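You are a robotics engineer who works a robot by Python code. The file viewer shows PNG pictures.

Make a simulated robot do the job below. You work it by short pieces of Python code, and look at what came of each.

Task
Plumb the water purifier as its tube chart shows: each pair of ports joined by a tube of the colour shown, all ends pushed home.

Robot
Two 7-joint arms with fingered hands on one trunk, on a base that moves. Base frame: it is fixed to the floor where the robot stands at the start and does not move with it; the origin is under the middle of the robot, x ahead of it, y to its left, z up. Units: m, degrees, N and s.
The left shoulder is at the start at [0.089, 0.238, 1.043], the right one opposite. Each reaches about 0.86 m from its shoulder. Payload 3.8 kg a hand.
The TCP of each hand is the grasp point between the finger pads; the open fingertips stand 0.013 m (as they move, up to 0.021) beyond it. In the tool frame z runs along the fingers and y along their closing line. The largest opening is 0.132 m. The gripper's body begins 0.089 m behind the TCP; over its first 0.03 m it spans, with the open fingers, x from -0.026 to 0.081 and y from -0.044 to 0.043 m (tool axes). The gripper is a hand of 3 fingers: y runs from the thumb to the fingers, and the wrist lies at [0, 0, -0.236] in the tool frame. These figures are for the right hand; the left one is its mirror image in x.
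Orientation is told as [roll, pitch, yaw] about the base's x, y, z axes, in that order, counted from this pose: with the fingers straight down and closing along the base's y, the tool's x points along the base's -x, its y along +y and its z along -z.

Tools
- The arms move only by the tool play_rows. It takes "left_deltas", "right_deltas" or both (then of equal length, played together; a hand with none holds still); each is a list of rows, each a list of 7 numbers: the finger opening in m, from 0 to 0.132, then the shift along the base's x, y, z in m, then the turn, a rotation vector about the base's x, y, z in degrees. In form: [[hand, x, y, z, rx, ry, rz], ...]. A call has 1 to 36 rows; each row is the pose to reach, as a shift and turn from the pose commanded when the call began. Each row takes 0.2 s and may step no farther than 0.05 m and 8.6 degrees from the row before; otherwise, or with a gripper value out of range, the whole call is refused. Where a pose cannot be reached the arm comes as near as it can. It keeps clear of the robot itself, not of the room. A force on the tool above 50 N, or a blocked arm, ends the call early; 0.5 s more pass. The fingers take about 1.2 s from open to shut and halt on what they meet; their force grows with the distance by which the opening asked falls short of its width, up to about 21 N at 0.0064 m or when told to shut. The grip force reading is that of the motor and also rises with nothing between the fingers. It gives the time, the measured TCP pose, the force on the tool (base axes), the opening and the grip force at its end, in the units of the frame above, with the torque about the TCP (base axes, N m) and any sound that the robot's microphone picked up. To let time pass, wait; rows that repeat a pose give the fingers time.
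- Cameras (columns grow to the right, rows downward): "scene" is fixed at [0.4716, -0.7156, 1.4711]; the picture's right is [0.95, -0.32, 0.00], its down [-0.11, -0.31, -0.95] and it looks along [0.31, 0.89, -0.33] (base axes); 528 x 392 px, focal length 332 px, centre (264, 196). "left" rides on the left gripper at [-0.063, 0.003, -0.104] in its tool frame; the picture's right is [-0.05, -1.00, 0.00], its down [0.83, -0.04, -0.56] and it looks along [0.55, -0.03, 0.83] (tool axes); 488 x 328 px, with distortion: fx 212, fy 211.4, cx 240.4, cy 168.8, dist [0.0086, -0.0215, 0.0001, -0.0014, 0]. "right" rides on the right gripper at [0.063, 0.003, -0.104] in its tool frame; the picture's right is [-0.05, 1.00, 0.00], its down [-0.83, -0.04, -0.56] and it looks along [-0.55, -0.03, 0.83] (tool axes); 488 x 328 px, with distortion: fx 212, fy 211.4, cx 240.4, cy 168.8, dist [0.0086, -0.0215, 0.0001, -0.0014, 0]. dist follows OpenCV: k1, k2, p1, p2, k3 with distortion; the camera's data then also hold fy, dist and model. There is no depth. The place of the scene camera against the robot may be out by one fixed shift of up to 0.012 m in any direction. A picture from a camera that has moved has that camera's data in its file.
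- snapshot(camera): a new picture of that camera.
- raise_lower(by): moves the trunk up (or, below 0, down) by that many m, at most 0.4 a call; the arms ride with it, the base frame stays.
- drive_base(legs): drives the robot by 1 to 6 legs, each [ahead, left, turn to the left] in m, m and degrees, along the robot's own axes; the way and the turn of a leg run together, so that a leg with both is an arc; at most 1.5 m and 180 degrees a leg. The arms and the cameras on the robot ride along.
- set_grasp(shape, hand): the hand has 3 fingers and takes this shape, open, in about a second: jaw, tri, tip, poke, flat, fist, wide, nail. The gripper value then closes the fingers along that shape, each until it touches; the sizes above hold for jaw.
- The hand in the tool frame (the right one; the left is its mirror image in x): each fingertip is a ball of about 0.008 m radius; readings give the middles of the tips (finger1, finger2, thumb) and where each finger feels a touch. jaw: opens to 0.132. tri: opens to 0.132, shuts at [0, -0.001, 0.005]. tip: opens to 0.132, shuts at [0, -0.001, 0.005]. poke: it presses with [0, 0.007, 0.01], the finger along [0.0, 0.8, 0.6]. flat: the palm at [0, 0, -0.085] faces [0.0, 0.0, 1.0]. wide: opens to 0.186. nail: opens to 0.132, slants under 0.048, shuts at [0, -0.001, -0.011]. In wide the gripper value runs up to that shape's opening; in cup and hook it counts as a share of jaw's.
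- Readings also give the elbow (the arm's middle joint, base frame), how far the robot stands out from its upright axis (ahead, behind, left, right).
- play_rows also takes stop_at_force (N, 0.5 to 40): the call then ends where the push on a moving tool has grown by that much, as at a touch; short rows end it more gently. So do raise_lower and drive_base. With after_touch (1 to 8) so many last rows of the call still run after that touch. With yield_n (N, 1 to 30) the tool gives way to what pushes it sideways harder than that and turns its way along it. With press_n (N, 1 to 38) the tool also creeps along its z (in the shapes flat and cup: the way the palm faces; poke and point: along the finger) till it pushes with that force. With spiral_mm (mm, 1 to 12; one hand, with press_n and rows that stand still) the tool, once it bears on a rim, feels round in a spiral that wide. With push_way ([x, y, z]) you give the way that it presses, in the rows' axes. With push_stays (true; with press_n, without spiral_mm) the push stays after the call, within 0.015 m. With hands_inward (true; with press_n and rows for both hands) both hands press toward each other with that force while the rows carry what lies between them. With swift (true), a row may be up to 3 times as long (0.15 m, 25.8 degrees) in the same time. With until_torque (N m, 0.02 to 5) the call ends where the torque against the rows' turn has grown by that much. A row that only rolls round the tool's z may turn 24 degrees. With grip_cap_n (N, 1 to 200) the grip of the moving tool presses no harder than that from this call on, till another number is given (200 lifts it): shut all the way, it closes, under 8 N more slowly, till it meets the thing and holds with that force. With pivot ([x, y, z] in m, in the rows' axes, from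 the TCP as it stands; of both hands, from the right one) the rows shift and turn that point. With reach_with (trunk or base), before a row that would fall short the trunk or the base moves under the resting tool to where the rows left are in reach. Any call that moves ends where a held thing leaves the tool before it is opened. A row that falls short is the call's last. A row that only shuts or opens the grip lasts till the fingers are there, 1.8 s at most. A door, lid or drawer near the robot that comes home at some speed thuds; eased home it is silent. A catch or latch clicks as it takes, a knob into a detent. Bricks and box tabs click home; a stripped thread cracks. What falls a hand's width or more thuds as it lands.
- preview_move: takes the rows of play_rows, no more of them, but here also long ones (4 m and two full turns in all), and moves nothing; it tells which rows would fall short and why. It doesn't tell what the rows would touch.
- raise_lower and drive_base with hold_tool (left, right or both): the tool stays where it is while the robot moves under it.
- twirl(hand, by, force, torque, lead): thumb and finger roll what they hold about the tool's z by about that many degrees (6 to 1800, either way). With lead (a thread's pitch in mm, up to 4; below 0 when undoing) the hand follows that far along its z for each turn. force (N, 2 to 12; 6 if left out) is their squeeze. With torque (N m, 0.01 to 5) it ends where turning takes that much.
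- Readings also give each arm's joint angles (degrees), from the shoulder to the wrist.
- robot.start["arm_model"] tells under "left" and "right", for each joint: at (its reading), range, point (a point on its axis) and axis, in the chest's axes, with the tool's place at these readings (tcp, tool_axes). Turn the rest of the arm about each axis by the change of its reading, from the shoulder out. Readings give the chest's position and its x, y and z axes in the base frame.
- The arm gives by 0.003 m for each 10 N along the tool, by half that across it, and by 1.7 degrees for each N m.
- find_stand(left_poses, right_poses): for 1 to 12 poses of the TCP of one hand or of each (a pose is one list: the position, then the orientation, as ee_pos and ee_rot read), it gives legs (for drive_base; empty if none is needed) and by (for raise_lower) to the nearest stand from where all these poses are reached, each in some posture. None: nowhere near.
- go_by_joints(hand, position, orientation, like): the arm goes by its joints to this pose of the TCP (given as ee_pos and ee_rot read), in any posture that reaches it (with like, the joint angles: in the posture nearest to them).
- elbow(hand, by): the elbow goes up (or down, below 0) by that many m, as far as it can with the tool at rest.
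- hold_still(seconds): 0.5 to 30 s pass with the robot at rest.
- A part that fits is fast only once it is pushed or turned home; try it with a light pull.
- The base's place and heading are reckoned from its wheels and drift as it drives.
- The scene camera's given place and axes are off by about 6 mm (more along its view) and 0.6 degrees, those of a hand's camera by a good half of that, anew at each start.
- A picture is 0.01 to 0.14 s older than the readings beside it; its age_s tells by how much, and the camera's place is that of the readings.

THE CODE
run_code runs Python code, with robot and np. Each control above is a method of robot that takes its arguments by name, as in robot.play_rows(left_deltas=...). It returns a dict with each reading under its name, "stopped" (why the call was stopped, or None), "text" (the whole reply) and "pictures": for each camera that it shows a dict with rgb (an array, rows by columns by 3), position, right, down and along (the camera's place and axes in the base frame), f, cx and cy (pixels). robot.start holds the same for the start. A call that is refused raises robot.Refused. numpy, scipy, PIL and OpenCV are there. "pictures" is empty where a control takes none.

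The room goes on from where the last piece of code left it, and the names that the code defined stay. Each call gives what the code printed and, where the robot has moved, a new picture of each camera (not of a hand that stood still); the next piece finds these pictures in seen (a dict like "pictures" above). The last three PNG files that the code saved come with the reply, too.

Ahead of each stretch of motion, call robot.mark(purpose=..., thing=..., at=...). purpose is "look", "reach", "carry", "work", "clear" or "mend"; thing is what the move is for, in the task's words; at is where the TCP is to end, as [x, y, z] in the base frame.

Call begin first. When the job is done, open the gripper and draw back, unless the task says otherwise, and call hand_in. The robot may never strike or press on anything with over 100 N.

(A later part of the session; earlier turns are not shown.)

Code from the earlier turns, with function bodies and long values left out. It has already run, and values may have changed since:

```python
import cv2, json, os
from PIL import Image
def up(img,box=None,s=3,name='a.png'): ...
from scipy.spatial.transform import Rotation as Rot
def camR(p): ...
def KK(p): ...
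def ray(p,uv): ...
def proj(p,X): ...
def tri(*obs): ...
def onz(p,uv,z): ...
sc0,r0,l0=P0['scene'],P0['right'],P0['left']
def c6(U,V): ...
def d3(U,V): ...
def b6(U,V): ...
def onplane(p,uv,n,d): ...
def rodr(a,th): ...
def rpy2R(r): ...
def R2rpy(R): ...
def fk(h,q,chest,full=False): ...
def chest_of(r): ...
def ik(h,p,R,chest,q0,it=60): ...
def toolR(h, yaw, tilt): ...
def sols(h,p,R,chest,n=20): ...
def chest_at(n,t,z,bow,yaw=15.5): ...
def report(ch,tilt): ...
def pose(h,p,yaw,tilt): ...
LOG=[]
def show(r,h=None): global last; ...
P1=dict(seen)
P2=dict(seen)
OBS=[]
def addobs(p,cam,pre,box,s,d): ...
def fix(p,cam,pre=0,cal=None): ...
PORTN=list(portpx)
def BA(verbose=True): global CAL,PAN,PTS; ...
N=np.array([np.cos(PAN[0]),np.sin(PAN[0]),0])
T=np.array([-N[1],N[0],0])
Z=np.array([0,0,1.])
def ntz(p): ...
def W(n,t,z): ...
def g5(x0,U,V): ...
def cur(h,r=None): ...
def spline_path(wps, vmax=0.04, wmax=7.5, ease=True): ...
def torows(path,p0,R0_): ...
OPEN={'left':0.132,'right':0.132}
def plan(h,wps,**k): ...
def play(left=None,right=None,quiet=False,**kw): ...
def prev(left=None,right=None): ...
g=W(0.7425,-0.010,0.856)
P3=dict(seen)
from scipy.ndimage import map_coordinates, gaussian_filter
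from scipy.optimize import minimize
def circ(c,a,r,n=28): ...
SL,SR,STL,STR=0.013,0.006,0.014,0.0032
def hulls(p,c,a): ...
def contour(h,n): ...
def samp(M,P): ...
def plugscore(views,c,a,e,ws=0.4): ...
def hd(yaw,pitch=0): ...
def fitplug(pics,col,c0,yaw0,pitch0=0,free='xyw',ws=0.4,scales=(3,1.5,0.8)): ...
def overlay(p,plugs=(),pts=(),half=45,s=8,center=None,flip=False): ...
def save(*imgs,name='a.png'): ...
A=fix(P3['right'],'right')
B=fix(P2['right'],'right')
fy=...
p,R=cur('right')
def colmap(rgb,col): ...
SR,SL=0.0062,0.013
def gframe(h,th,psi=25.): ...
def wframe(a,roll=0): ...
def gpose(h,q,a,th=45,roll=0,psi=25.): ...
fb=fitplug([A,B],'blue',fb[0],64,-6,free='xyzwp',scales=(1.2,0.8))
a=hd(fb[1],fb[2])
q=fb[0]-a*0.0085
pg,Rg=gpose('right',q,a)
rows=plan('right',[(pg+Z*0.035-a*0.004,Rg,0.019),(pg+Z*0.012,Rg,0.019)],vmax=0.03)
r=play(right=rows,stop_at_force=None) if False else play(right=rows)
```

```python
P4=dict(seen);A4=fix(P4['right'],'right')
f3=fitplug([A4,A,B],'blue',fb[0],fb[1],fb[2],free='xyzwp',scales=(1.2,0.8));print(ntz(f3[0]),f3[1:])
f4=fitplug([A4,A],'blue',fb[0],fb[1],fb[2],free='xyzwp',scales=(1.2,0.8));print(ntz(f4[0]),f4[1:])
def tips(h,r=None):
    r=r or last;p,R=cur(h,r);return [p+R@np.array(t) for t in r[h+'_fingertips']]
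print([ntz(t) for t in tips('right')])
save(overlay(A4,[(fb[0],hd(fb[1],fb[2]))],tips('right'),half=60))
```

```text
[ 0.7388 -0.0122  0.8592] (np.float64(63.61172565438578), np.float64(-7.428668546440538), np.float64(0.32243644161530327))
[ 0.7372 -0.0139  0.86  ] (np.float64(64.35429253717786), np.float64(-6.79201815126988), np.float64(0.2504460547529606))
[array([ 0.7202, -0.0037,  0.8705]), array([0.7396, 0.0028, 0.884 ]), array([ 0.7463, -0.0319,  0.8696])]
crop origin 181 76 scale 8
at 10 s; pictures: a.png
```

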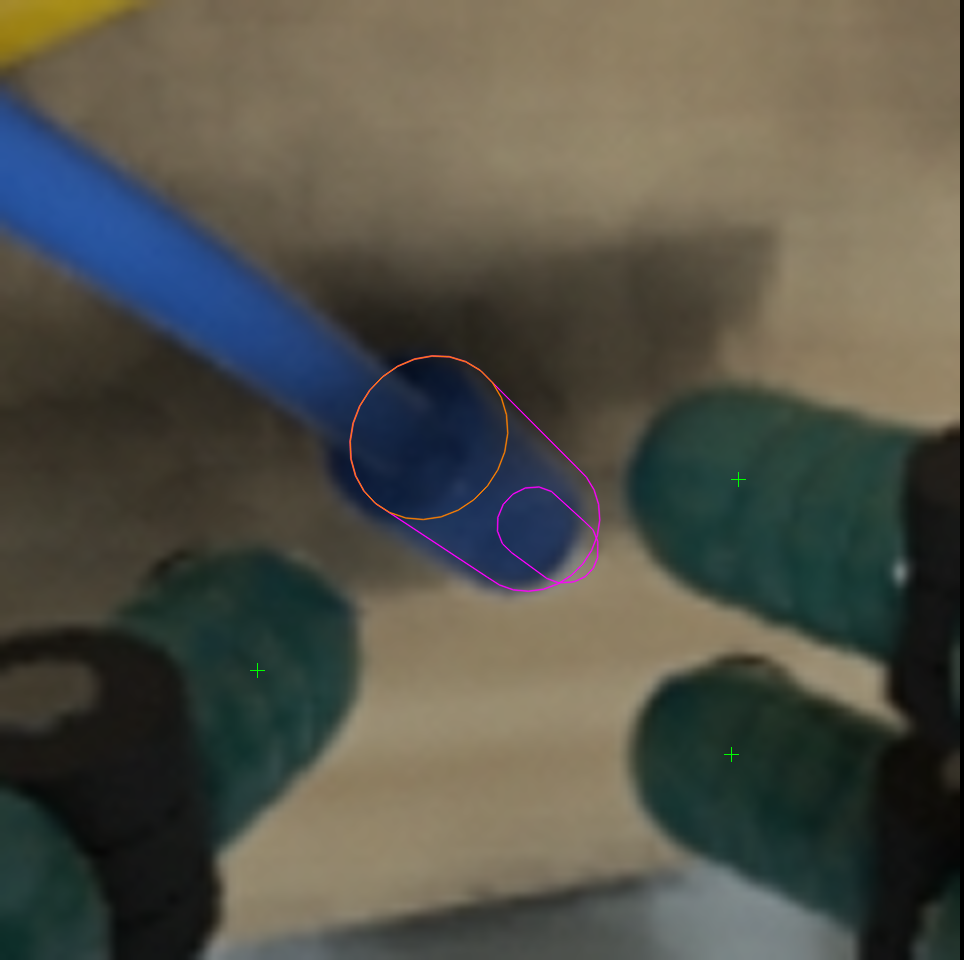

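```python
a=hd(63.8,-6.5);q=W(0.7385,-0.0126,0.859)-a*0.008
pg,Rg=gpose('right',q,hd(63.8,-5.9))
p0,R=cur('right');d=pg-p0;print(d)
rows=[[0.019,d[0]*min(1,k/2),d[1]*min(1,k/2),z,0,0,0] for k,z in zip(range(1,7),[-0.004,-0.008,-0.011,-0.013,-0.015,-0.017])]
r=play(right=rows,stop_at_force=2.5);print(r['right_fingertips'],[ntz(t) for t in tips('right')])
```

```text
[ 0.0002 -0.0009 -0.0103]
stopped: stopped in row 4 (right hand): the force on the tool changed by as much as was asked; the commanded pose now lies on the row's line, as far along as the tool got t 11.0
right pos [0.7118, 0.1854, 0.8695] rot [19.0, -34.9, 33.2] F [0.0, 0.2, 0.5] M [0.01, 0.01, 0.02] w 0.0186 gf 0.1 q [62.5, 45.1, -57.4, 102.5, 54.7, -54.8, -45.0]
right_touch: [-, -, [0.005, -0.0198, 0.0144]]
right joints allow a turn about the tool's z of: [270.0, -280.0]
stopped in row 4 (right hand): the force on the tool changed by as much as was asked; the commanded pose now lies on the row's line, as far along as the tool got
[[0.0127, 0.0177, 0.0059], [-0.0118, 0.0181, 0.0066], [-0.0001, -0.0182, 0.0048]] [array([ 0.7198, -0.0047,  0.8624]), array([0.7391, 0.0019, 0.876 ]), array([ 0.7457, -0.0326,  0.861 ])]
at 11 s; pictures: scene, right
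```

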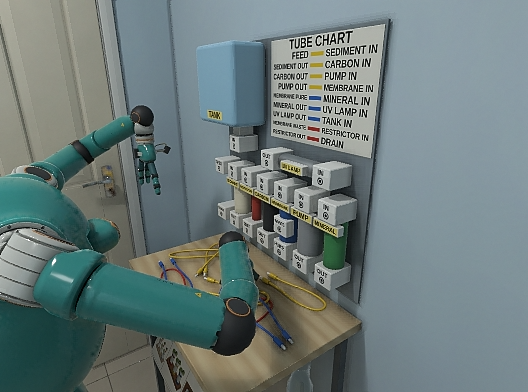

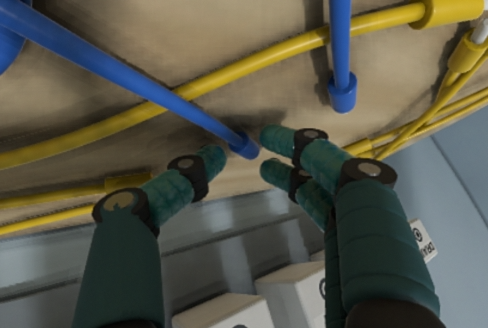

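```python
P5=dict(seen);r5=last
r=play(right=[[0.012,0,0,-0.001,0,0,0],[0.0,0,0,-0.0018,0,0,0],[0.0,0,0,-0.0018,0,0,0],[0.0,0,0,-0.0018,0,0,0]]);print(r['right_fingertips'],[ntz(t) for t in tips('right')])
A6=fix(r['pictures']['right'],'right')
save(overlay(A6,[],tips('right'),half=60,center=(245,155)))
```

```text
stopped: None t 12.2
right pos [0.7117, 0.1848, 0.8673] rot [19.1, -35.1, 33.1] F [-0.3, -0.2, 0.4] M [-0.05, -0.01, -0.03] w 0.0091 gf 20.8 q [62.3, 45.0, -57.5, 102.6, 54.5, -54.7, -44.9]
left_mean force: [0.0, 0.21, 0.2]
right_mean force: [-0.26, -0.95, -0.26]
right_touch: [[0.0099, 0.0068, 0.0046], -, [0.0028, -0.004, 0.0035]]
right joints allow a turn about the tool's z of: [270.0, -280.0]
[[0.0112, 0.0112, 0.0042], [-0.0121, 0.0009, 0.001], [0.0004, -0.0078, 0.0009]] [array([ 0.7229, -0.0111,  0.8606]), array([ 0.7445, -0.0158,  0.8737]), array([ 0.7387, -0.0262,  0.8643])]
Traceback (most recent call last):
  File "code24", line 4, in <module>
    A6=fix(r['pictures']['right'],'right')
           ~~~~~~~~~~~~~^^^^^^^^^
KeyError: 'right'
at 12 s; pictures: scene, right
```

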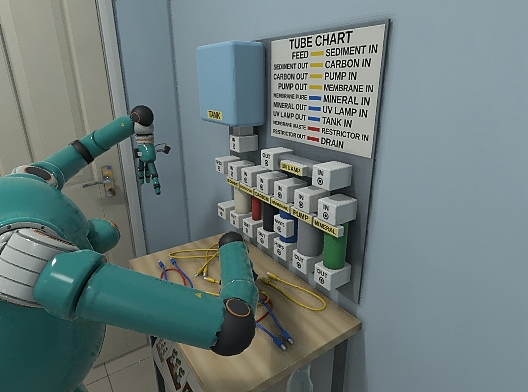

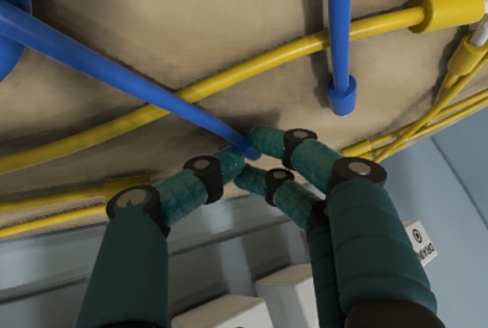

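```python
A6=fix(seen['right'],'right');r6=last
def snap(c): return fix(robot.snapshot(camera=c)['pictures'][c],c)
save(overlay(A6,[],tips('right'),half=55,center=(245,155),s=10))
```

```text
crop origin 190 100 scale 10
at 12 s; pictures: a.png
```

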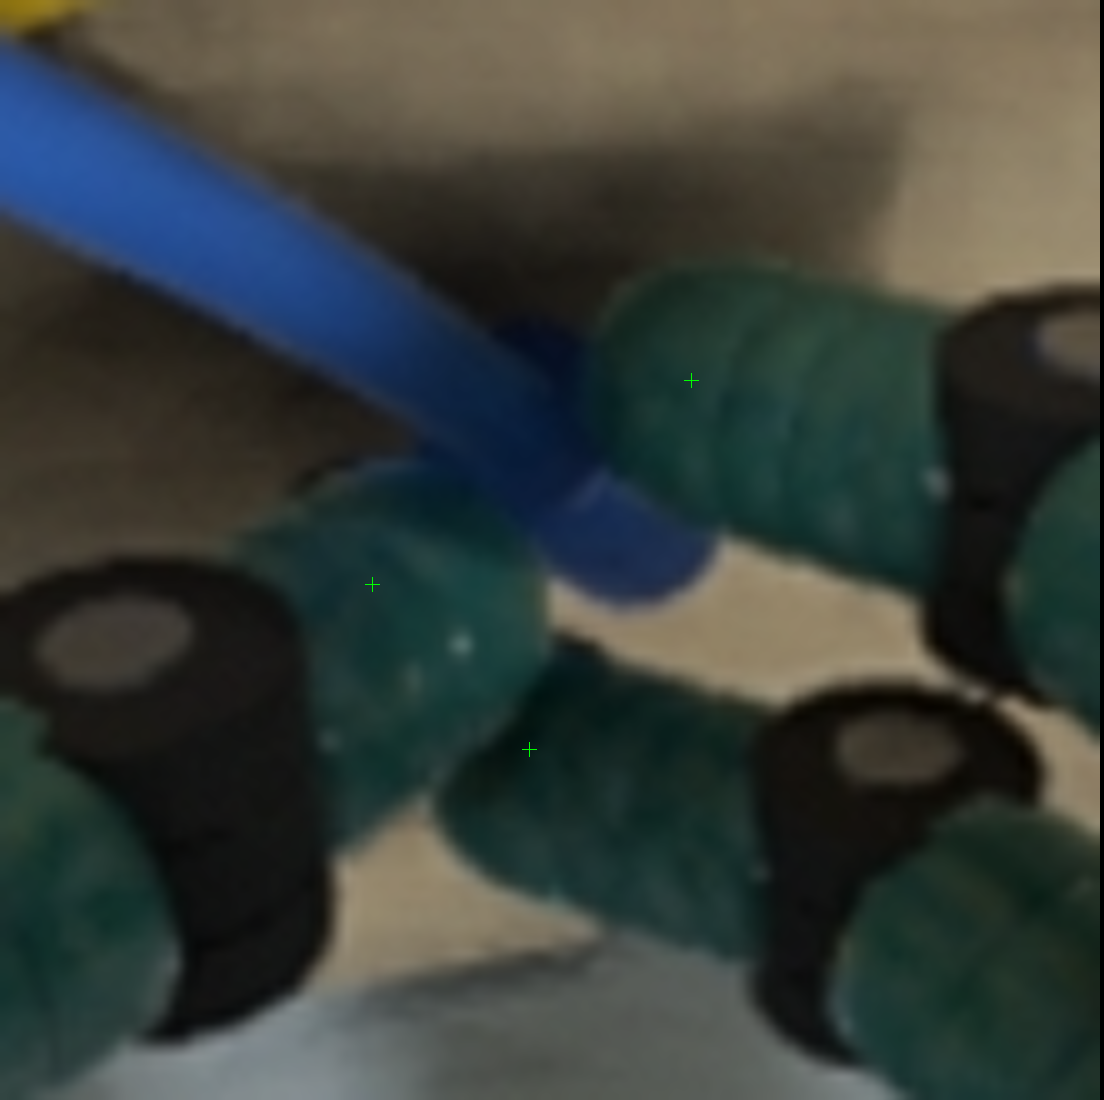

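```python
A5=fix(P5['right'],'right')
f5=fitplug([A5,A4,A],'blue',f4[0],f4[1],f4[2],free='xyzwp',scales=(1.2,0.8));print(ntz(f5[0]),f5[1:])
pl=[(f5[0],hd(f5[1],f5[2]))]
Fw=wframe(pl[0][1])
print('tips in plug frame before',[Fw.T@(t-f5[0]) for t in tips('right',r5)])
print('after',[Fw.T@(t-f5[0]) for t in tips('right',r6)])
save(overlay(A5,pl,tips('right',r5),half=35,center=(245,150),s=10),overlay(A6,pl,tips('right'),half=35,center=(245,150),s=10))
```

```text
[ 0.7377 -0.0133  0.859 ] (np.float64(64.46860635395157), np.float64(-5.352360287112671), np.float64(0.21875493542995295))
tips in plug frame before [array([-0.0058,  0.0192,  0.0028]), array([0.0107, 0.0091, 0.018 ]), array([-0.0092, -0.0187,  0.0011])]
after [array([-0.0083,  0.0125,  0.0008]), array([ 0.0013, -0.0067,  0.0149]), array([-0.0095, -0.0093,  0.0044])]
crop origin 210 115 scale 10
crop origin 210 115 scale 10
at 12 s; pictures: a.png
```

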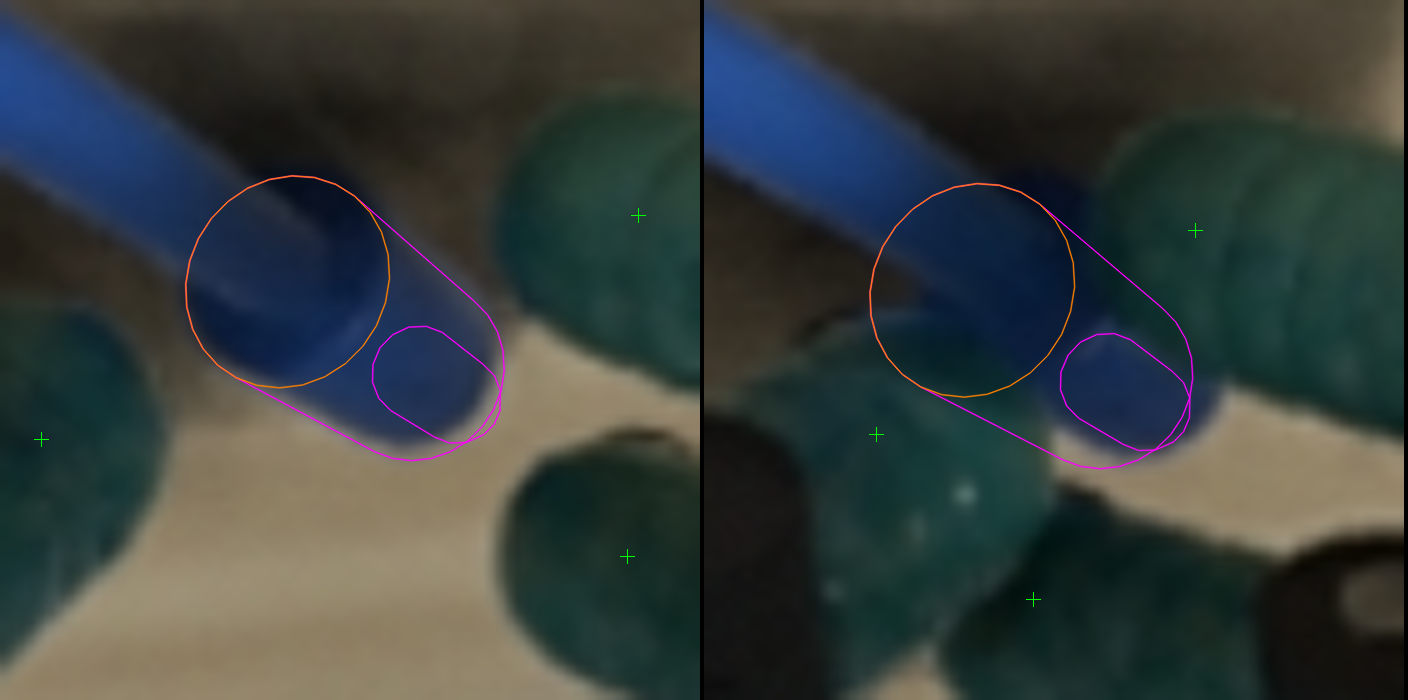

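```python
YAW=np.degrees(PAN[0])
pR,RR=gpose('right',W(0.738,-0.1135,0.972),N)
p0,R=cur('right')
rowsR=plan('right',[(p0+Z*0.05-N*0.005,R,0),(pR,RR,0)],vmax=0.02,wmax=5)
pL,RL=gpose('left',W(0.735,0.0,0.94),hd(YAW-85))
print(R2rpy(RL),R2rpy(RR),ntz(pL))
pl0,Rl0=cur('left')
Rm=Rot.from_rotvec(Rot.from_matrix(RL@Rl0.T).as_rotvec()*0.6).as_matrix()@Rl0
rowsL=plan('left',[(W(0.66,0.17,1.03),Rm,0.10),(pL,RL,0.08)])
prev(left=rowsL,right=rowsR)
ch=chest_of(last)
def track(h,rows,q=None):
    p0,R0_=cur(h);q=np.array(last[h+'_joint angles']) if q is None else q;ch=chest_of(last);out=[]
    for w in rows:
        q,ok=ik(h,p0+w[1:4],Rot.from_rotvec(w[4:],degrees=True).as_matrix()@R0_,ch,q);out.append((q,ok,ntz(fk(h,q,ch,True)[2][3])))
    return out
for o in track('left',rowsL)[::3]: print(o[0].round(0),o[1],o[2])
```

```text
[ 22.9098  39.8557 144.5145] [ 22.9098 -39.8557 -17.2919] [ 0.7376 -0.0001  0.9474]
18 rows: every row is in reach
left fingertips at the last pose, as now bent (base frame): [[0.648, 0.162, 0.958], [0.663, 0.151, 0.973], [0.765, 0.248, 0.921]]
right fingertips at the last pose, as now bent (base frame): [[0.736, 0.107, 0.973], [0.751, 0.092, 0.988], [0.742, 0.086, 0.977]]
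[ 72.  79. -28. 114. -74. 115. -31.] True [0.4081 0.5243 1.2071]
[ 74.  71. -34. 105. -72. 112. -10.] True [0.4442 0.4989 1.1876]
[ 74.  65. -37.  98. -71. 106.   8.] True [0.4657 0.4785 1.1678]
[ 72.  60. -39.  94. -71.  97.  26.] True [0.4779 0.4628 1.1459]
[ 70.  52. -41.  90. -74.  85.  45.] True [0.4939 0.4346 1.116 ]
[ 69.  44. -45.  86. -81.  71.  65.] True [0.5075 0.3973 1.0854]
at 12 s; pictures: scene
```

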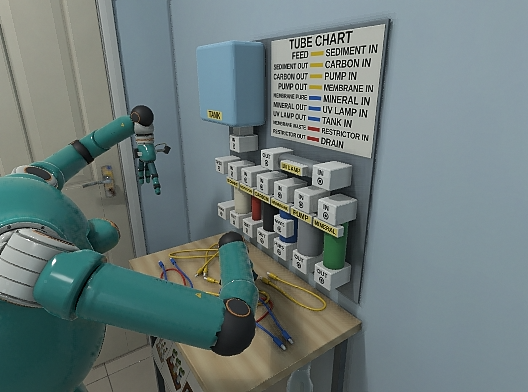

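```python
pL,RL=gpose('left',W(0.71,0.0,0.945),hd(YAW-80))
Rm=Rot.from_rotvec(Rot.from_matrix(RL@Rl0.T).as_rotvec()*0.6).as_matrix()@Rl0
rowsL=plan('left',[(W(0.64,0.17,1.03),Rm,0.10),(pL,RL,0.07)])
robot.mark(purpose='carry',thing='blue tube to MEMBRANE PURE',at=pR.tolist())
r=play(left=rowsL,right=rowsR);print(r['right_fingertips'])
```

```text
stopped: stopped in row 5 (right hand): the held thing left the tool; the commanded pose is now the measured one t 13.5
left pos [0.4856, 0.4425, 1.0883] rot [-3.7, 7.1, 32.2] F [0.2, 0.2, -0.2] M [0.0, -0.01, 0.0] w 0.1196 gf 16.4 q [78.3, 78.5, -41.3, 109.2, -69.6, 107.7, -19.1]
right pos [0.7073, 0.1813, 0.9138] rot [19.2, -35.3, 31.8] F [0.1, 0.2, 0.1] M [0.0, -0.02, 0.01] w 0.0 gf 18.5 q [65.0, 47.2, -55.4, 107.0, 56.4, -59.4, -41.1]
left joints allow a turn about the tool's z of: [150.0, -190.0]
right joints allow a turn about the tool's z of: [270.0, -280.0]
stopped in row 5 (right hand): the held thing left the tool; the commanded pose is now the measured one
[[0.0115, 0.0038, 0.0056], [-0.0118, 0.005, 0.0047], [-0.0008, -0.0061, 0.0043]]
at 14 s; pictures: scene, right, left
```

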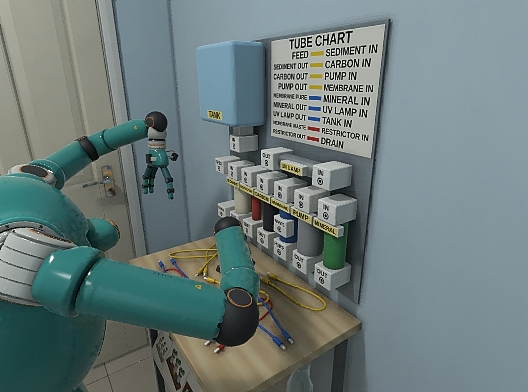

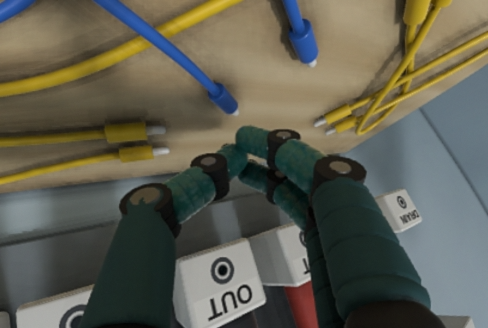

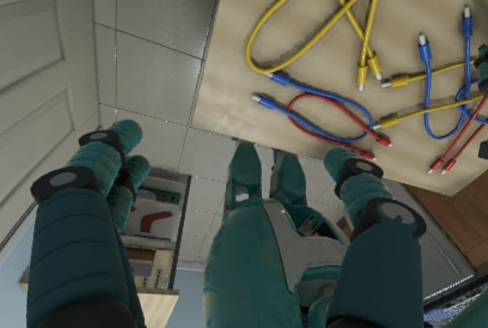

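```python
P7=dict(seen);r7=last
def rectify(p,X,half=0.016,res=0.00025):
    g_=np.arange(-half,half+1e-9,res);tt,zz=np.meshgrid(-g_,-g_)
    P=X+tt.reshape(-1,1)*T+zz.reshape(-1,1)*Z;uv=proj(p,P)
    return np.dstack([map_coordinates(p['rgb'][...,i].astype(float),[uv[:,1]-0.5,uv[:,0]-0.5],order=3,mode='nearest').reshape(tt.shape) for i in range(3)]).clip(0,255).astype(np.uint8)
ims=[cv2.resize(rectify(fix(p['right'],'right'),PTS[k],0.02),None,fx=2,fy=2) for p,k in [(P7,'CAR_OUT'),(P3,'CAR_OUT'),(P2,'MEM_WASTE'),(P3,'RES_OUT')]]
save(*ims)
A7=fix(P7['right'],'right')
f7=fitplug([A7],'blue',f5[0],f5[1],f5[2],free='xyw');print(ntz(f7[0]),f7[1:])
save(overlay(A7,[(f7[0],hd(f7[1],f7[2]))],half=35),overlay(A7,[],tips('right'),half=35,center=(245,155)),name='b.png')
```

```text
[ 0.7412 -0.0124  0.859 ] (np.float64(63.11467759559105), np.float64(-5.352360287112671), np.float64(0.30403467994115263))
crop origin 188 64 scale 8
crop origin 210 120 scale 8
at 14 s; pictures: a.png, b.png
```

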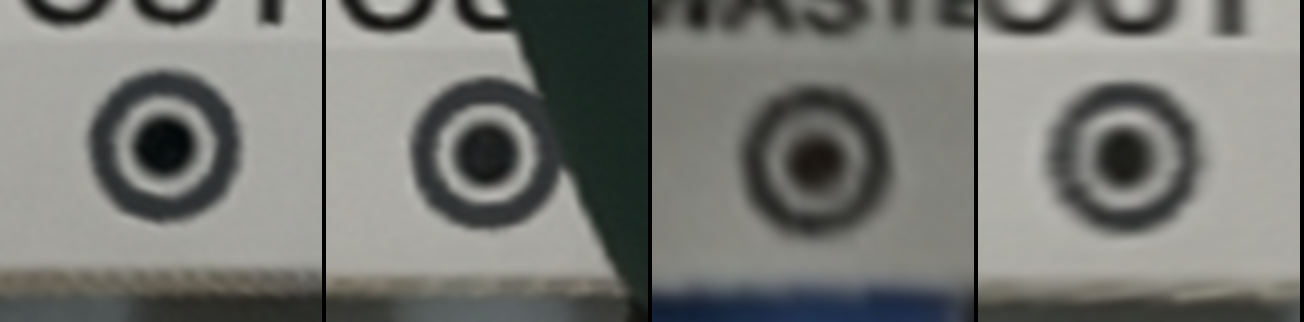

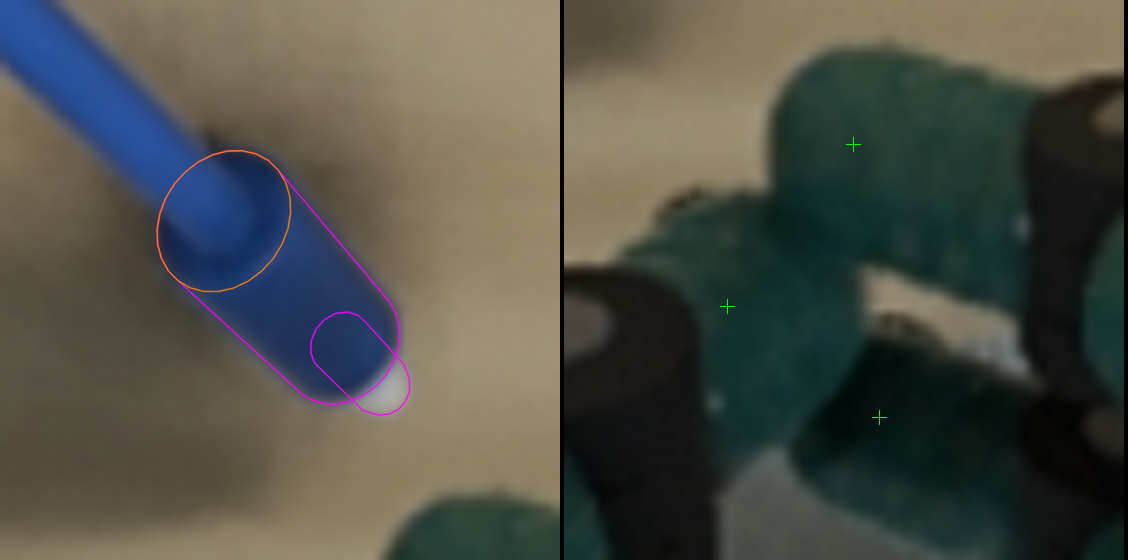

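```python
def ringdet(p,X,search=0.005):
    res=0.00025;half=0.011+search
    c=(X-p['position'])@camR(p)
    if c[2]<0.03 or np.hypot(c[0],c[1])/c[2]>1.35: return None
    uv=proj(p,X)[0];H,Wd=p['rgb'].shape[:2]
    if not(6<uv[0]<Wd-6 and 6<uv[1]<H-6): return None
    im=rectify(p,X,half,res).astype(np.float32).mean(2)
    g_=np.arange(-0.011,0.011+1e-9,res);rr=np.hypot(*np.meshgrid(g_,g_))
    tp=1.0-0.8*((rr>0.0063)&(rr<0.0094))-0.95*(rr<0.0037)
    px=np.linalg.norm(c)/p['f'];tp=gaussian_filter(tp,0.75*px/res).astype(np.float32)
    m=cv2.matchTemplate(im,tp,cv2.TM_CCOEFF_NORMED);iy,ix=np.unravel_index(m.argmax(),m.shape)
    if not(0<ix<m.shape[1]-1 and 0<iy<m.shape[0]-1): return None
    dx=0.5*(m[iy,ix-1]-m[iy,ix+1])/(m[iy,ix-1]-2*m[iy,ix]+m[iy,ix+1]);dy=0.5*(m[iy-1,ix]-m[iy+1,ix])/(m[iy-1,ix]-2*m[iy,ix]+m[iy+1,ix])
    dt=search-(ix+dx)*res;dz=search-(iy+dy)*res
    return proj(p,X+T*dt+Z*dz)[0],float(m.max()),dt,dz
def addrings(raw,cam,pre=0,thr=0.85,v=True):
    global OBS
    p=fix(raw,cam,pre)
    for k in PORTN:
        d=ringdet(p,PTS[k])
        if d and d[1]>thr:
            OBS=[o for o in OBS if not(o[0] is raw and o[3]==k)];OBS.append((raw,cam,pre,k,d[0]))
            if v: print(cam,k,round(d[1],2),'dt,dz mm',round(d[2]*1e3,1),round(d[3]*1e3,1))
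addrings(r0,'right',1);addrings(P1['right'],'right',1)
for P in (P2,P3,P4,P5,P7): addrings(P['right'],'right')
BA()
def setNT():
    global N,T,YAW
    N=np.array([np.cos(PAN[0]),np.sin(PAN[0]),0]);T=np.array([-N[1],N[0],0]);YAW=np.degrees(PAN[0])
setNT()
for k,p in PTS.items(): print(k,ntz(p))
```

```text
right SED_OUT 0.91 dt,dz mm -0.0 0.9
right MEM_PURE 0.96 dt,dz mm -0.1 0.4
right PUMP_OUT 0.97 dt,dz mm -0.1 0.9
right MIN_OUT 0.97 dt,dz mm 0.3 0.0
right RES_OUT 0.96 dt,dz mm 0.1 0.4
right CAR_OUT 0.97 dt,dz mm -0.2 0.8
right MEM_PURE 0.95 dt,dz mm 0.2 -0.1
right PUMP_OUT 0.96 dt,dz mm 0.3 0.2
right MEM_WASTE 0.98 dt,dz mm -0.4 -0.2
right SED_OUT 0.92 dt,dz mm 1.9 0.8
right RES_OUT 0.98 dt,dz mm 1.7 0.4
right DRAIN 0.95 dt,dz mm 1.1 0.7
right CAR_OUT 0.99 dt,dz mm -0.5 1.8
rms px 0.2033030037298941
{'scene': array([-0.0009,  0.0094,  0.0066, -0.0037, -0.    , -0.0055]), 'right': array([-0.0019, -0.0024, -0.0028, -0.0078,  0.0016, -0.002 ]), 'left': array([-0.0001, -0.0015, -0.0004,  0.0011, -0.0051,  0.0014]), 'odo': array([-0.0003, -0.0019,  0.0064])}
panel 16.015359968423112 0.8032667226516964
  big right RB2 [-0.0883 -1.0659]
  big left BC1 [-0.0858  0.8181]
FEED [0.8033 0.2594 1.1496]
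SED_IN [0.8033 0.1683 1.1483]
RES_IN [0.8033 0.0743 1.1525]
CAR_IN [ 0.8033 -0.0193  1.1516]
MEM_IN [ 0.8033 -0.1121  1.1504]
PUMP_IN [ 0.8033 -0.2021  1.1509]
MIN_IN [ 0.8033 -0.2933  1.1516]
DRAIN [0.8033 0.2554 0.9702]
SED_OUT [0.8033 0.159  0.97  ]
RES_OUT [0.8033 0.0675 0.9699]
CAR_OUT [ 0.8033 -0.0232  0.9702]
MEM_PURE [ 0.8033 -0.1133  0.9704]
PUMP_OUT [ 0.8033 -0.204   0.9703]
MIN_OUT [ 0.8033 -0.295   0.9707]
MEM_WASTE [ 0.8033 -0.1133  1.0455]
UV_OUT [ 0.8033 -0.0438  1.2316]
UV_IN [ 0.8033 -0.2669  1.2315]
TANK_IN [0.8033 0.1445 1.2523]
BA1 [ 0.6567 -0.3254  0.8568]
BA2 [ 0.684  -0.321   0.8563]
BC1 [0.5847 0.2316 0.8589]
FL [0.4605 0.3226 0.8425]
RA1 [ 0.5138 -0.2075  0.8545]
RA2 [ 0.5221 -0.2424  0.8551]
RB1 [ 0.5018 -0.0476  0.8549]
RB2 [ 0.5414 -0.0535  0.8546]
YA1 [ 0.7784 -0.0557  0.8594]
YA2 [ 0.8121 -0.0487  0.8593]
YB1 [0.6307 0.0462 0.8559]
YB2 [0.5651 0.0045 0.8551]
YC1 [0.7947 0.1668 0.8547]
YC2 [0.7748 0.1249 0.8551]
YD1 [0.6148 0.0824 0.8547]
YD2 [0.6378 0.0691 0.857 ]
at 14 s; pictures: none, as the robot has not moved
```

```python
A7=fix(P7['right'],'right')
f7=fitplug([A7],'blue',W(0.741,-0.0124,0.8582),63,-5.5,free='xyw');print(ntz(f7[0]),f7[1:])
a=hd(f7[1],f7[2]);q=f7[0]-a*0.005
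pg,Rg=gpose('right',q,hd(f7[1],-3))
rowsR=plan('right',[(pg+Z*0.03,Rg,0.02),(pg+Z*0.016,Rg,0.02)],vmax=0.012)
pL,RL=gpose('left',W(0.70,0.095,0.935),hd(YAW-62),th=40)
pl0,Rl0=cur('left');OPEN['left']=0.12
Rm=Rot.from_rotvec(Rot.from_matrix(RL@Rl0.T).as_rotvec()*0.6).as_matrix()@Rl0
rowsL=plan('left',[(W(0.65,0.20,1.01),Rm,0.06),(pL,RL,0.02)])
prev(left=rowsL,right=rowsR)
robot.mark(purpose='mend',thing='blue tube',at=pg.tolist())
r=play(left=rowsL,right=rowsR);print(r['right_fingertips'],r['left_fingertips'])
```

```text
[ 0.7403 -0.0122  0.8582] (np.float64(62.96446725370476), np.float64(-5.5), np.float64(0.30396851682496495))
18 rows: every row is in reach
left fingertips at the last pose, as now bent (base frame): [[0.618, 0.23, 0.947], [0.637, 0.225, 0.961], [0.678, 0.332, 0.922]]
right fingertips at the last pose, as now bent (base frame): [[0.707, 0.188, 0.872], [0.723, 0.198, 0.887], [0.722, 0.186, 0.877]]
stopped: None t 17.6
left pos [0.6491, 0.2843, 0.9433] rot [19.7, 35.7, 165.5] F [0.8, -0.2, 0.3] M [0.01, 0.03, 0.02] w 0.0203 gf 0.0 q [69.6, 62.7, -60.6, 110.2, -97.9, 48.3, 113.9]
right pos [0.7168, 0.1872, 0.8824] rot [20.6, -37.3, 31.3] F [-0.5, 0.7, 0.9] M [-0.04, 0.0, 0.0] w 0.0201 gf 0.1 q [61.7, 45.3, -56.5, 103.3, 52.8, -53.6, -43.3]
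left joints allow a turn about the tool's z of: [290.0, -60.0]
right joints allow a turn about the tool's z of: [270.0, -280.0]
[[0.0116, 0.0182, 0.0047], [-0.0118, 0.0178, 0.0054], [0.0002, -0.0191, 0.0038]] [[-0.0123, 0.0175, 0.005], [0.0119, 0.0184, 0.0048], [0.0002, -0.0173, 0.0031]]
at 18 s; pictures: scene, right, left
```

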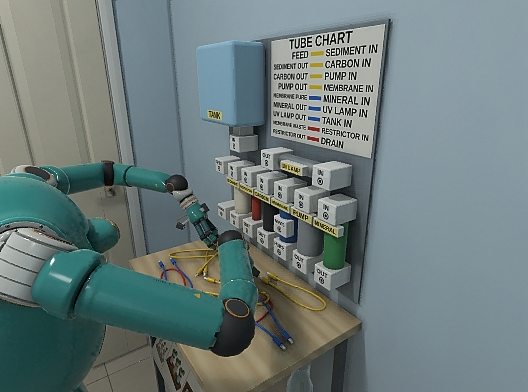

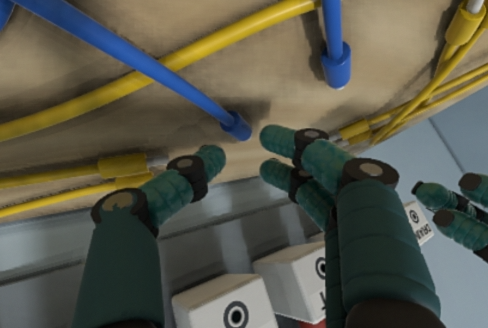

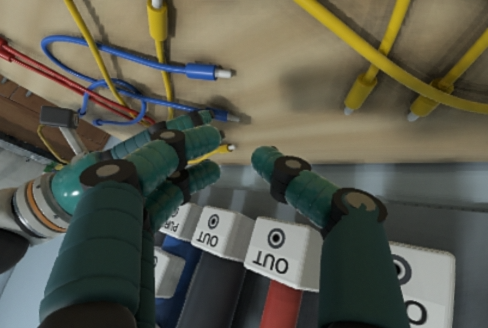

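```python
P8=dict(seen);r8=last
addrings(P8['left'],'left');addrings(P8['right'],'right');BA();setNT()
L8=fix(P8['left'],'left');A8=fix(P8['right'],'right');A7=fix(P7['right'],'right')
f8=fitplug([L8,A7,A8],'blue',f7[0],f7[1],f7[2],free='xyzwp',scales=(1.5,0.8));print(ntz(f8[0]),f8[1:])
pl=[(f8[0],hd(f8[1],f8[2]))];Fw=wframe(pl[0][1])
print([Fw.T@(t-f8[0]) for t in tips('right')])
save(overlay(L8,pl,tips('right'),half=40,s=10,flip=True),overlay(A8,pl,half=30,s=10))
```

```text
left RES_OUT 0.99 dt,dz mm -3.8 0.7
left CAR_OUT 0.97 dt,dz mm -4.7 0.6
right DRAIN 0.95 dt,dz mm 0.8 0.7
rms px 0.2021223376271492
{'scene': array([ 0.0009,  0.0083,  0.0071, -0.0046, -0.0009, -0.0056]), 'right': array([-0.003 , -0.002 , -0.0028, -0.0082,  0.0016, -0.0033]), 'left': array([ 0.002 , -0.0009, -0.    ,  0.0015, -0.004 , -0.0004]), 'odo': array([ 0.0006, -0.0012,  0.0058])}
panel 16.07514262337677 0.8035298037490463
  big right RB2 [-0.0857 -0.9918]
[ 0.7417 -0.0137  0.8575] (np.float64(62.54004694998179), np.float64(-4.1196138743767285), np.float64(0.22434218272753761))
[array([-0.0049,  0.0188,  0.0192]), array([0.0103, 0.0088, 0.0339]), array([-0.0089, -0.0199,  0.016 ])]
crop origin 176 73 scale 10
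crop origin 207 98 scale 10
at 18 s; pictures: a.png
```

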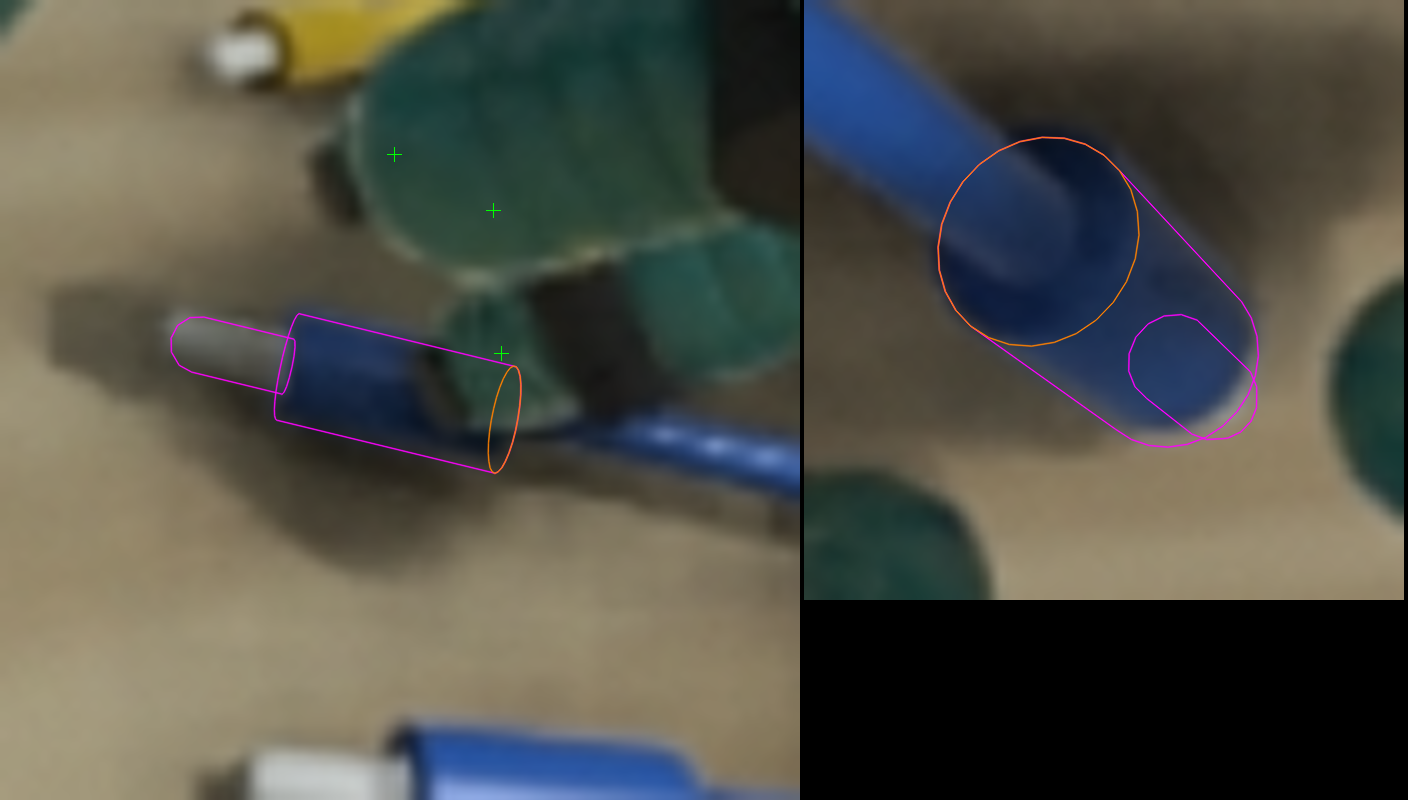

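```python
a=hd(f8[1]);d=a*0.0012
rows=[[0.02,d[0],d[1],z,0,0,0] for z in [-0.005,-0.010,-0.013,-0.015,-0.017,-0.019]]
r=play(right=rows,stop_at_force=2.5);print([Fw.T@(t-f8[0]) for t in tips('right')])
r=play(right=[[0,0,0,0,0,0,0]]*3,press_n=3,push_way=[0,0,-1],grip_cap_n=8);print(r['right_fingertips'],[Fw.T@(t-f8[0]) for t in tips('right')])
L9=snap('left');A9=snap('right')
save(overlay(L9,pl,tips('right'),half=35,s=10,flip=True),overlay(A9,pl,tips('right'),half=35,s=10))
```

```text
stopped: stopped in row 5 (right hand): the force on the tool changed by as much as was asked; the commanded pose now lies on the row's line, as far along as the tool got t 19.2
right pos [0.7164, 0.1885, 0.8697] rot [20.6, -37.3, 31.3] F [-0.9, -0.5, 2.3] M [-0.03, -0.01, -0.03] w 0.0189 gf 0.0 q [60.8, 44.6, -57.1, 102.2, 51.7, -52.4, -43.7]
right_touch: [-, -, [0.0043, -0.021, 0.0143]]
right joints allow a turn about the tool's z of: [270.0, -280.0]
stopped in row 5 (right hand): the force on the tool changed by as much as was asked; the commanded pose now lies on the row's line, as far along as the tool got
[array([-0.003 ,  0.0197,  0.0066]), array([0.0122, 0.0097, 0.0213]), array([-0.0062, -0.0181,  0.0037])]
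stopped: None t 21.1
right pos [0.7174, 0.1887, 0.8684] rot [20.7, -37.4, 31.3] F [0.0, -1.7, 3.7] M [0.02, 0.06, 0.01] w 0.0026 gf 8.5 q [60.6, 44.5, -57.2, 102.0, 51.7, -52.0, -43.9]
left_mean force: [0.14, 0.23, 0.4]
right_mean force: [0.18, -1.44, 3.8]
right_touch: [[0.0115, 0.0083, 0.0092], -, [0.0046, -0.0043, 0.0056]]
right joints allow a turn about the tool's z of: [260.0, -280.0]
[[0.0118, 0.0118, 0.006], [-0.0118, 0.0023, 0.0021], [0.0001, -0.0087, 0.0038]] [array([-0.0033,  0.0132,  0.0024]), array([ 0.0062, -0.0052,  0.0177]), array([-0.0032, -0.0103,  0.0054])]
crop origin 181 79 scale 10
crop origin 210 112 scale 10
at 21 s; pictures: scene, right, a.png
```

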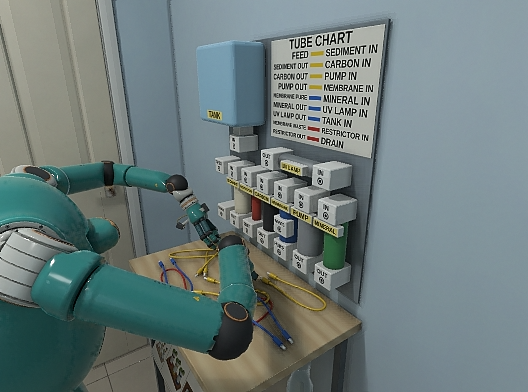

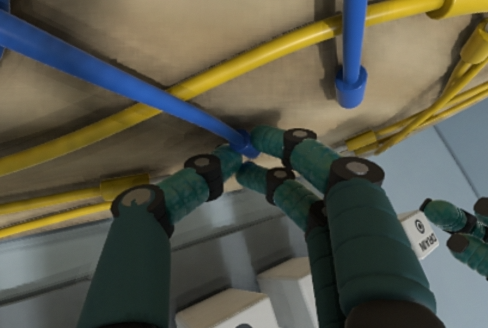

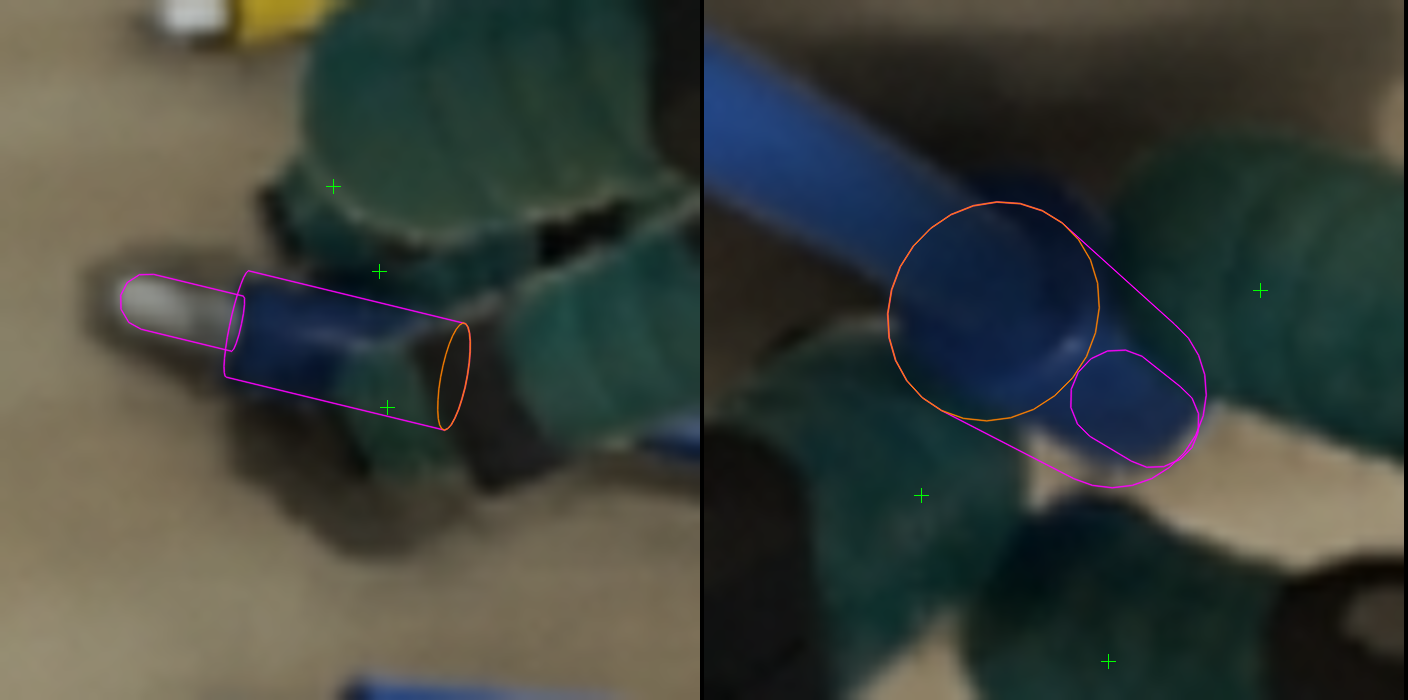

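```python
robot.mark(purpose='carry',thing='blue tube to MEMBRANE PURE',at=pR.tolist())
r=play(right=[[0,0,0,z,0,0,0] for z in (0.004,0.011,0.019,0.027)]);print(r['right_fingertips'])
L9=snap('left');A9=snap('right')
save(overlay(L9,[],tips('right'),half=45,s=8,flip=True),overlay(A9,[],tips('right'),half=35,s=10,center=(245,150)))
```

```text
stopped: None t 22.3
right pos [0.7161, 0.1888, 0.8928] rot [20.6, -37.2, 31.2] F [-0.3, 0.3, 0.4] M [0.02, 0.0, 0.04] w 0.0022 gf 7.9 q [62.6, 45.6, -56.0, 104.1, 53.6, -54.7, -42.9]
right_touch: [[0.0096, 0.0074, 0.0061], -, [0.0044, -0.0041, 0.0048]]
right joints allow a turn about the tool's z of: [270.0, -280.0]
[[0.0118, 0.0118, 0.006], [-0.0118, 0.0023, 0.0021], [0.0001, -0.0087, 0.0038]]
crop origin 158 80 scale 8
crop origin 210 115 scale 10
at 22 s; pictures: scene, right, a.png
```

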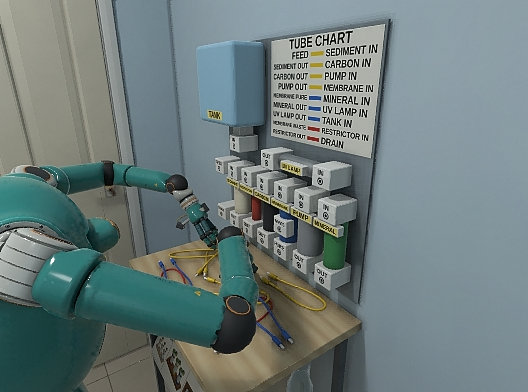

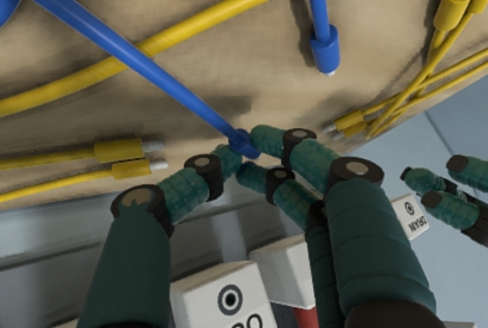

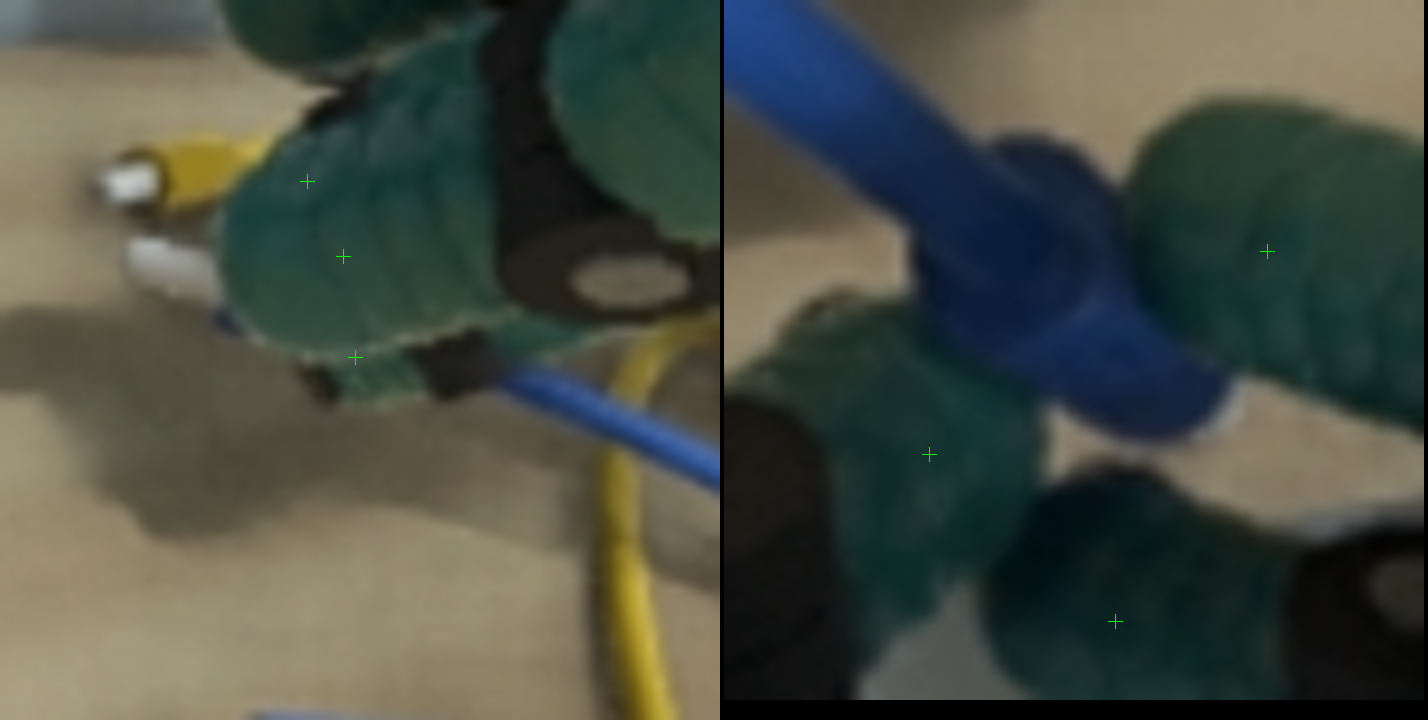

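```python
pR,RR=gpose('right',PTS['MEM_PURE']-N*0.058+Z*0.004,N,th=43)
p0,R=cur('right')
rowsR=plan('right',[(p0+Z*0.035-T*0.01-N*0.005,R,0),(pR,RR,0)],vmax=0.02,wmax=5)
pL,RL=gpose('left',W(0.735,-0.005,1.035),hd(YAW-72),th=48)
rowsL=plan('left',[(W(0.72,0.07,1.01),cur('left')[1],0.02),(pL,RL,0.02)],vmax=0.016)
prev(left=rowsL,right=rowsR)
def campose(h,p,R):
    s=1 if h=='right' else -1;b=P2[h]
    Rt=cur(h,LOG[1])[1];pt=cur(h,LOG[1])[0];Rc=R@Rt.T@camR(b)
    q=dict(b);q.update(position=p+R@Rt.T@(np.array(b['position'])-pt),right=Rc[:,0],down=Rc[:,1],along=Rc[:,2]);return fix(q,h)
print(proj(campose('left',pL,RL),[PTS['MEM_PURE']-N*0.058,PTS['MEM_PURE']-N*0.027,PTS['MEM_PURE']]))
```

```text
13 rows: every row is in reach
left fingertips at the last pose, as now bent (base frame): [[0.694, 0.186, 1.036], [0.71, 0.18, 1.052], [0.723, 0.211, 1.033]]
right fingertips at the last pose, as now bent (base frame): [[0.746, 0.109, 0.974], [0.761, 0.093, 0.988], [0.752, 0.086, 0.977]]
[[208.867  103.2491]
 [230.8244 118.2183]
 [247.6518 129.6923]]
at 22 s; pictures: scene
```

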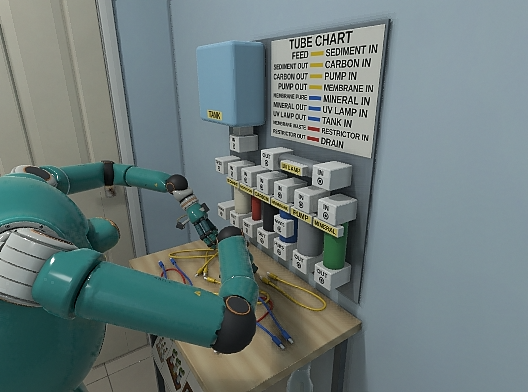

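```python
r=play(left=rowsL,right=rowsR);print(r['right_fingertips'])
```

```text
stopped: stopped in row 9 (right hand): the held thing left the tool; the commanded pose is now the measured one t 24.4
left pos [0.6884, 0.2389, 1.0213] rot [22.0, 38.1, 162.9] F [-0.9, -0.3, 0.0] M [-0.03, 0.01, 0.02] w 0.0212 gf 0.0 q [78.4, 55.9, -56.6, 102.8, -90.3, 54.6, 110.3]
right pos [0.7307, 0.1376, 0.9537] rot [21.2, -37.4, 7.8] F [0.3, 0.2, 0.0] M [0.0, -0.03, 0.01] w 0.0001 gf 8.5 q [63.7, 49.3, -50.3, 115.8, 42.7, -73.3, -15.2]
left joints allow a turn about the tool's z of: [280.0, -60.0]
right joints allow a turn about the tool's z of: [240.0, -250.0]
stopped in row 9 (right hand): the held thing left the tool; the commanded pose is now the measured one
[[0.012, 0.0041, 0.0036], [-0.0123, 0.0031, 0.004], [0.0001, -0.0048, 0.002]]
at 24 s; pictures: scene, right, left
```

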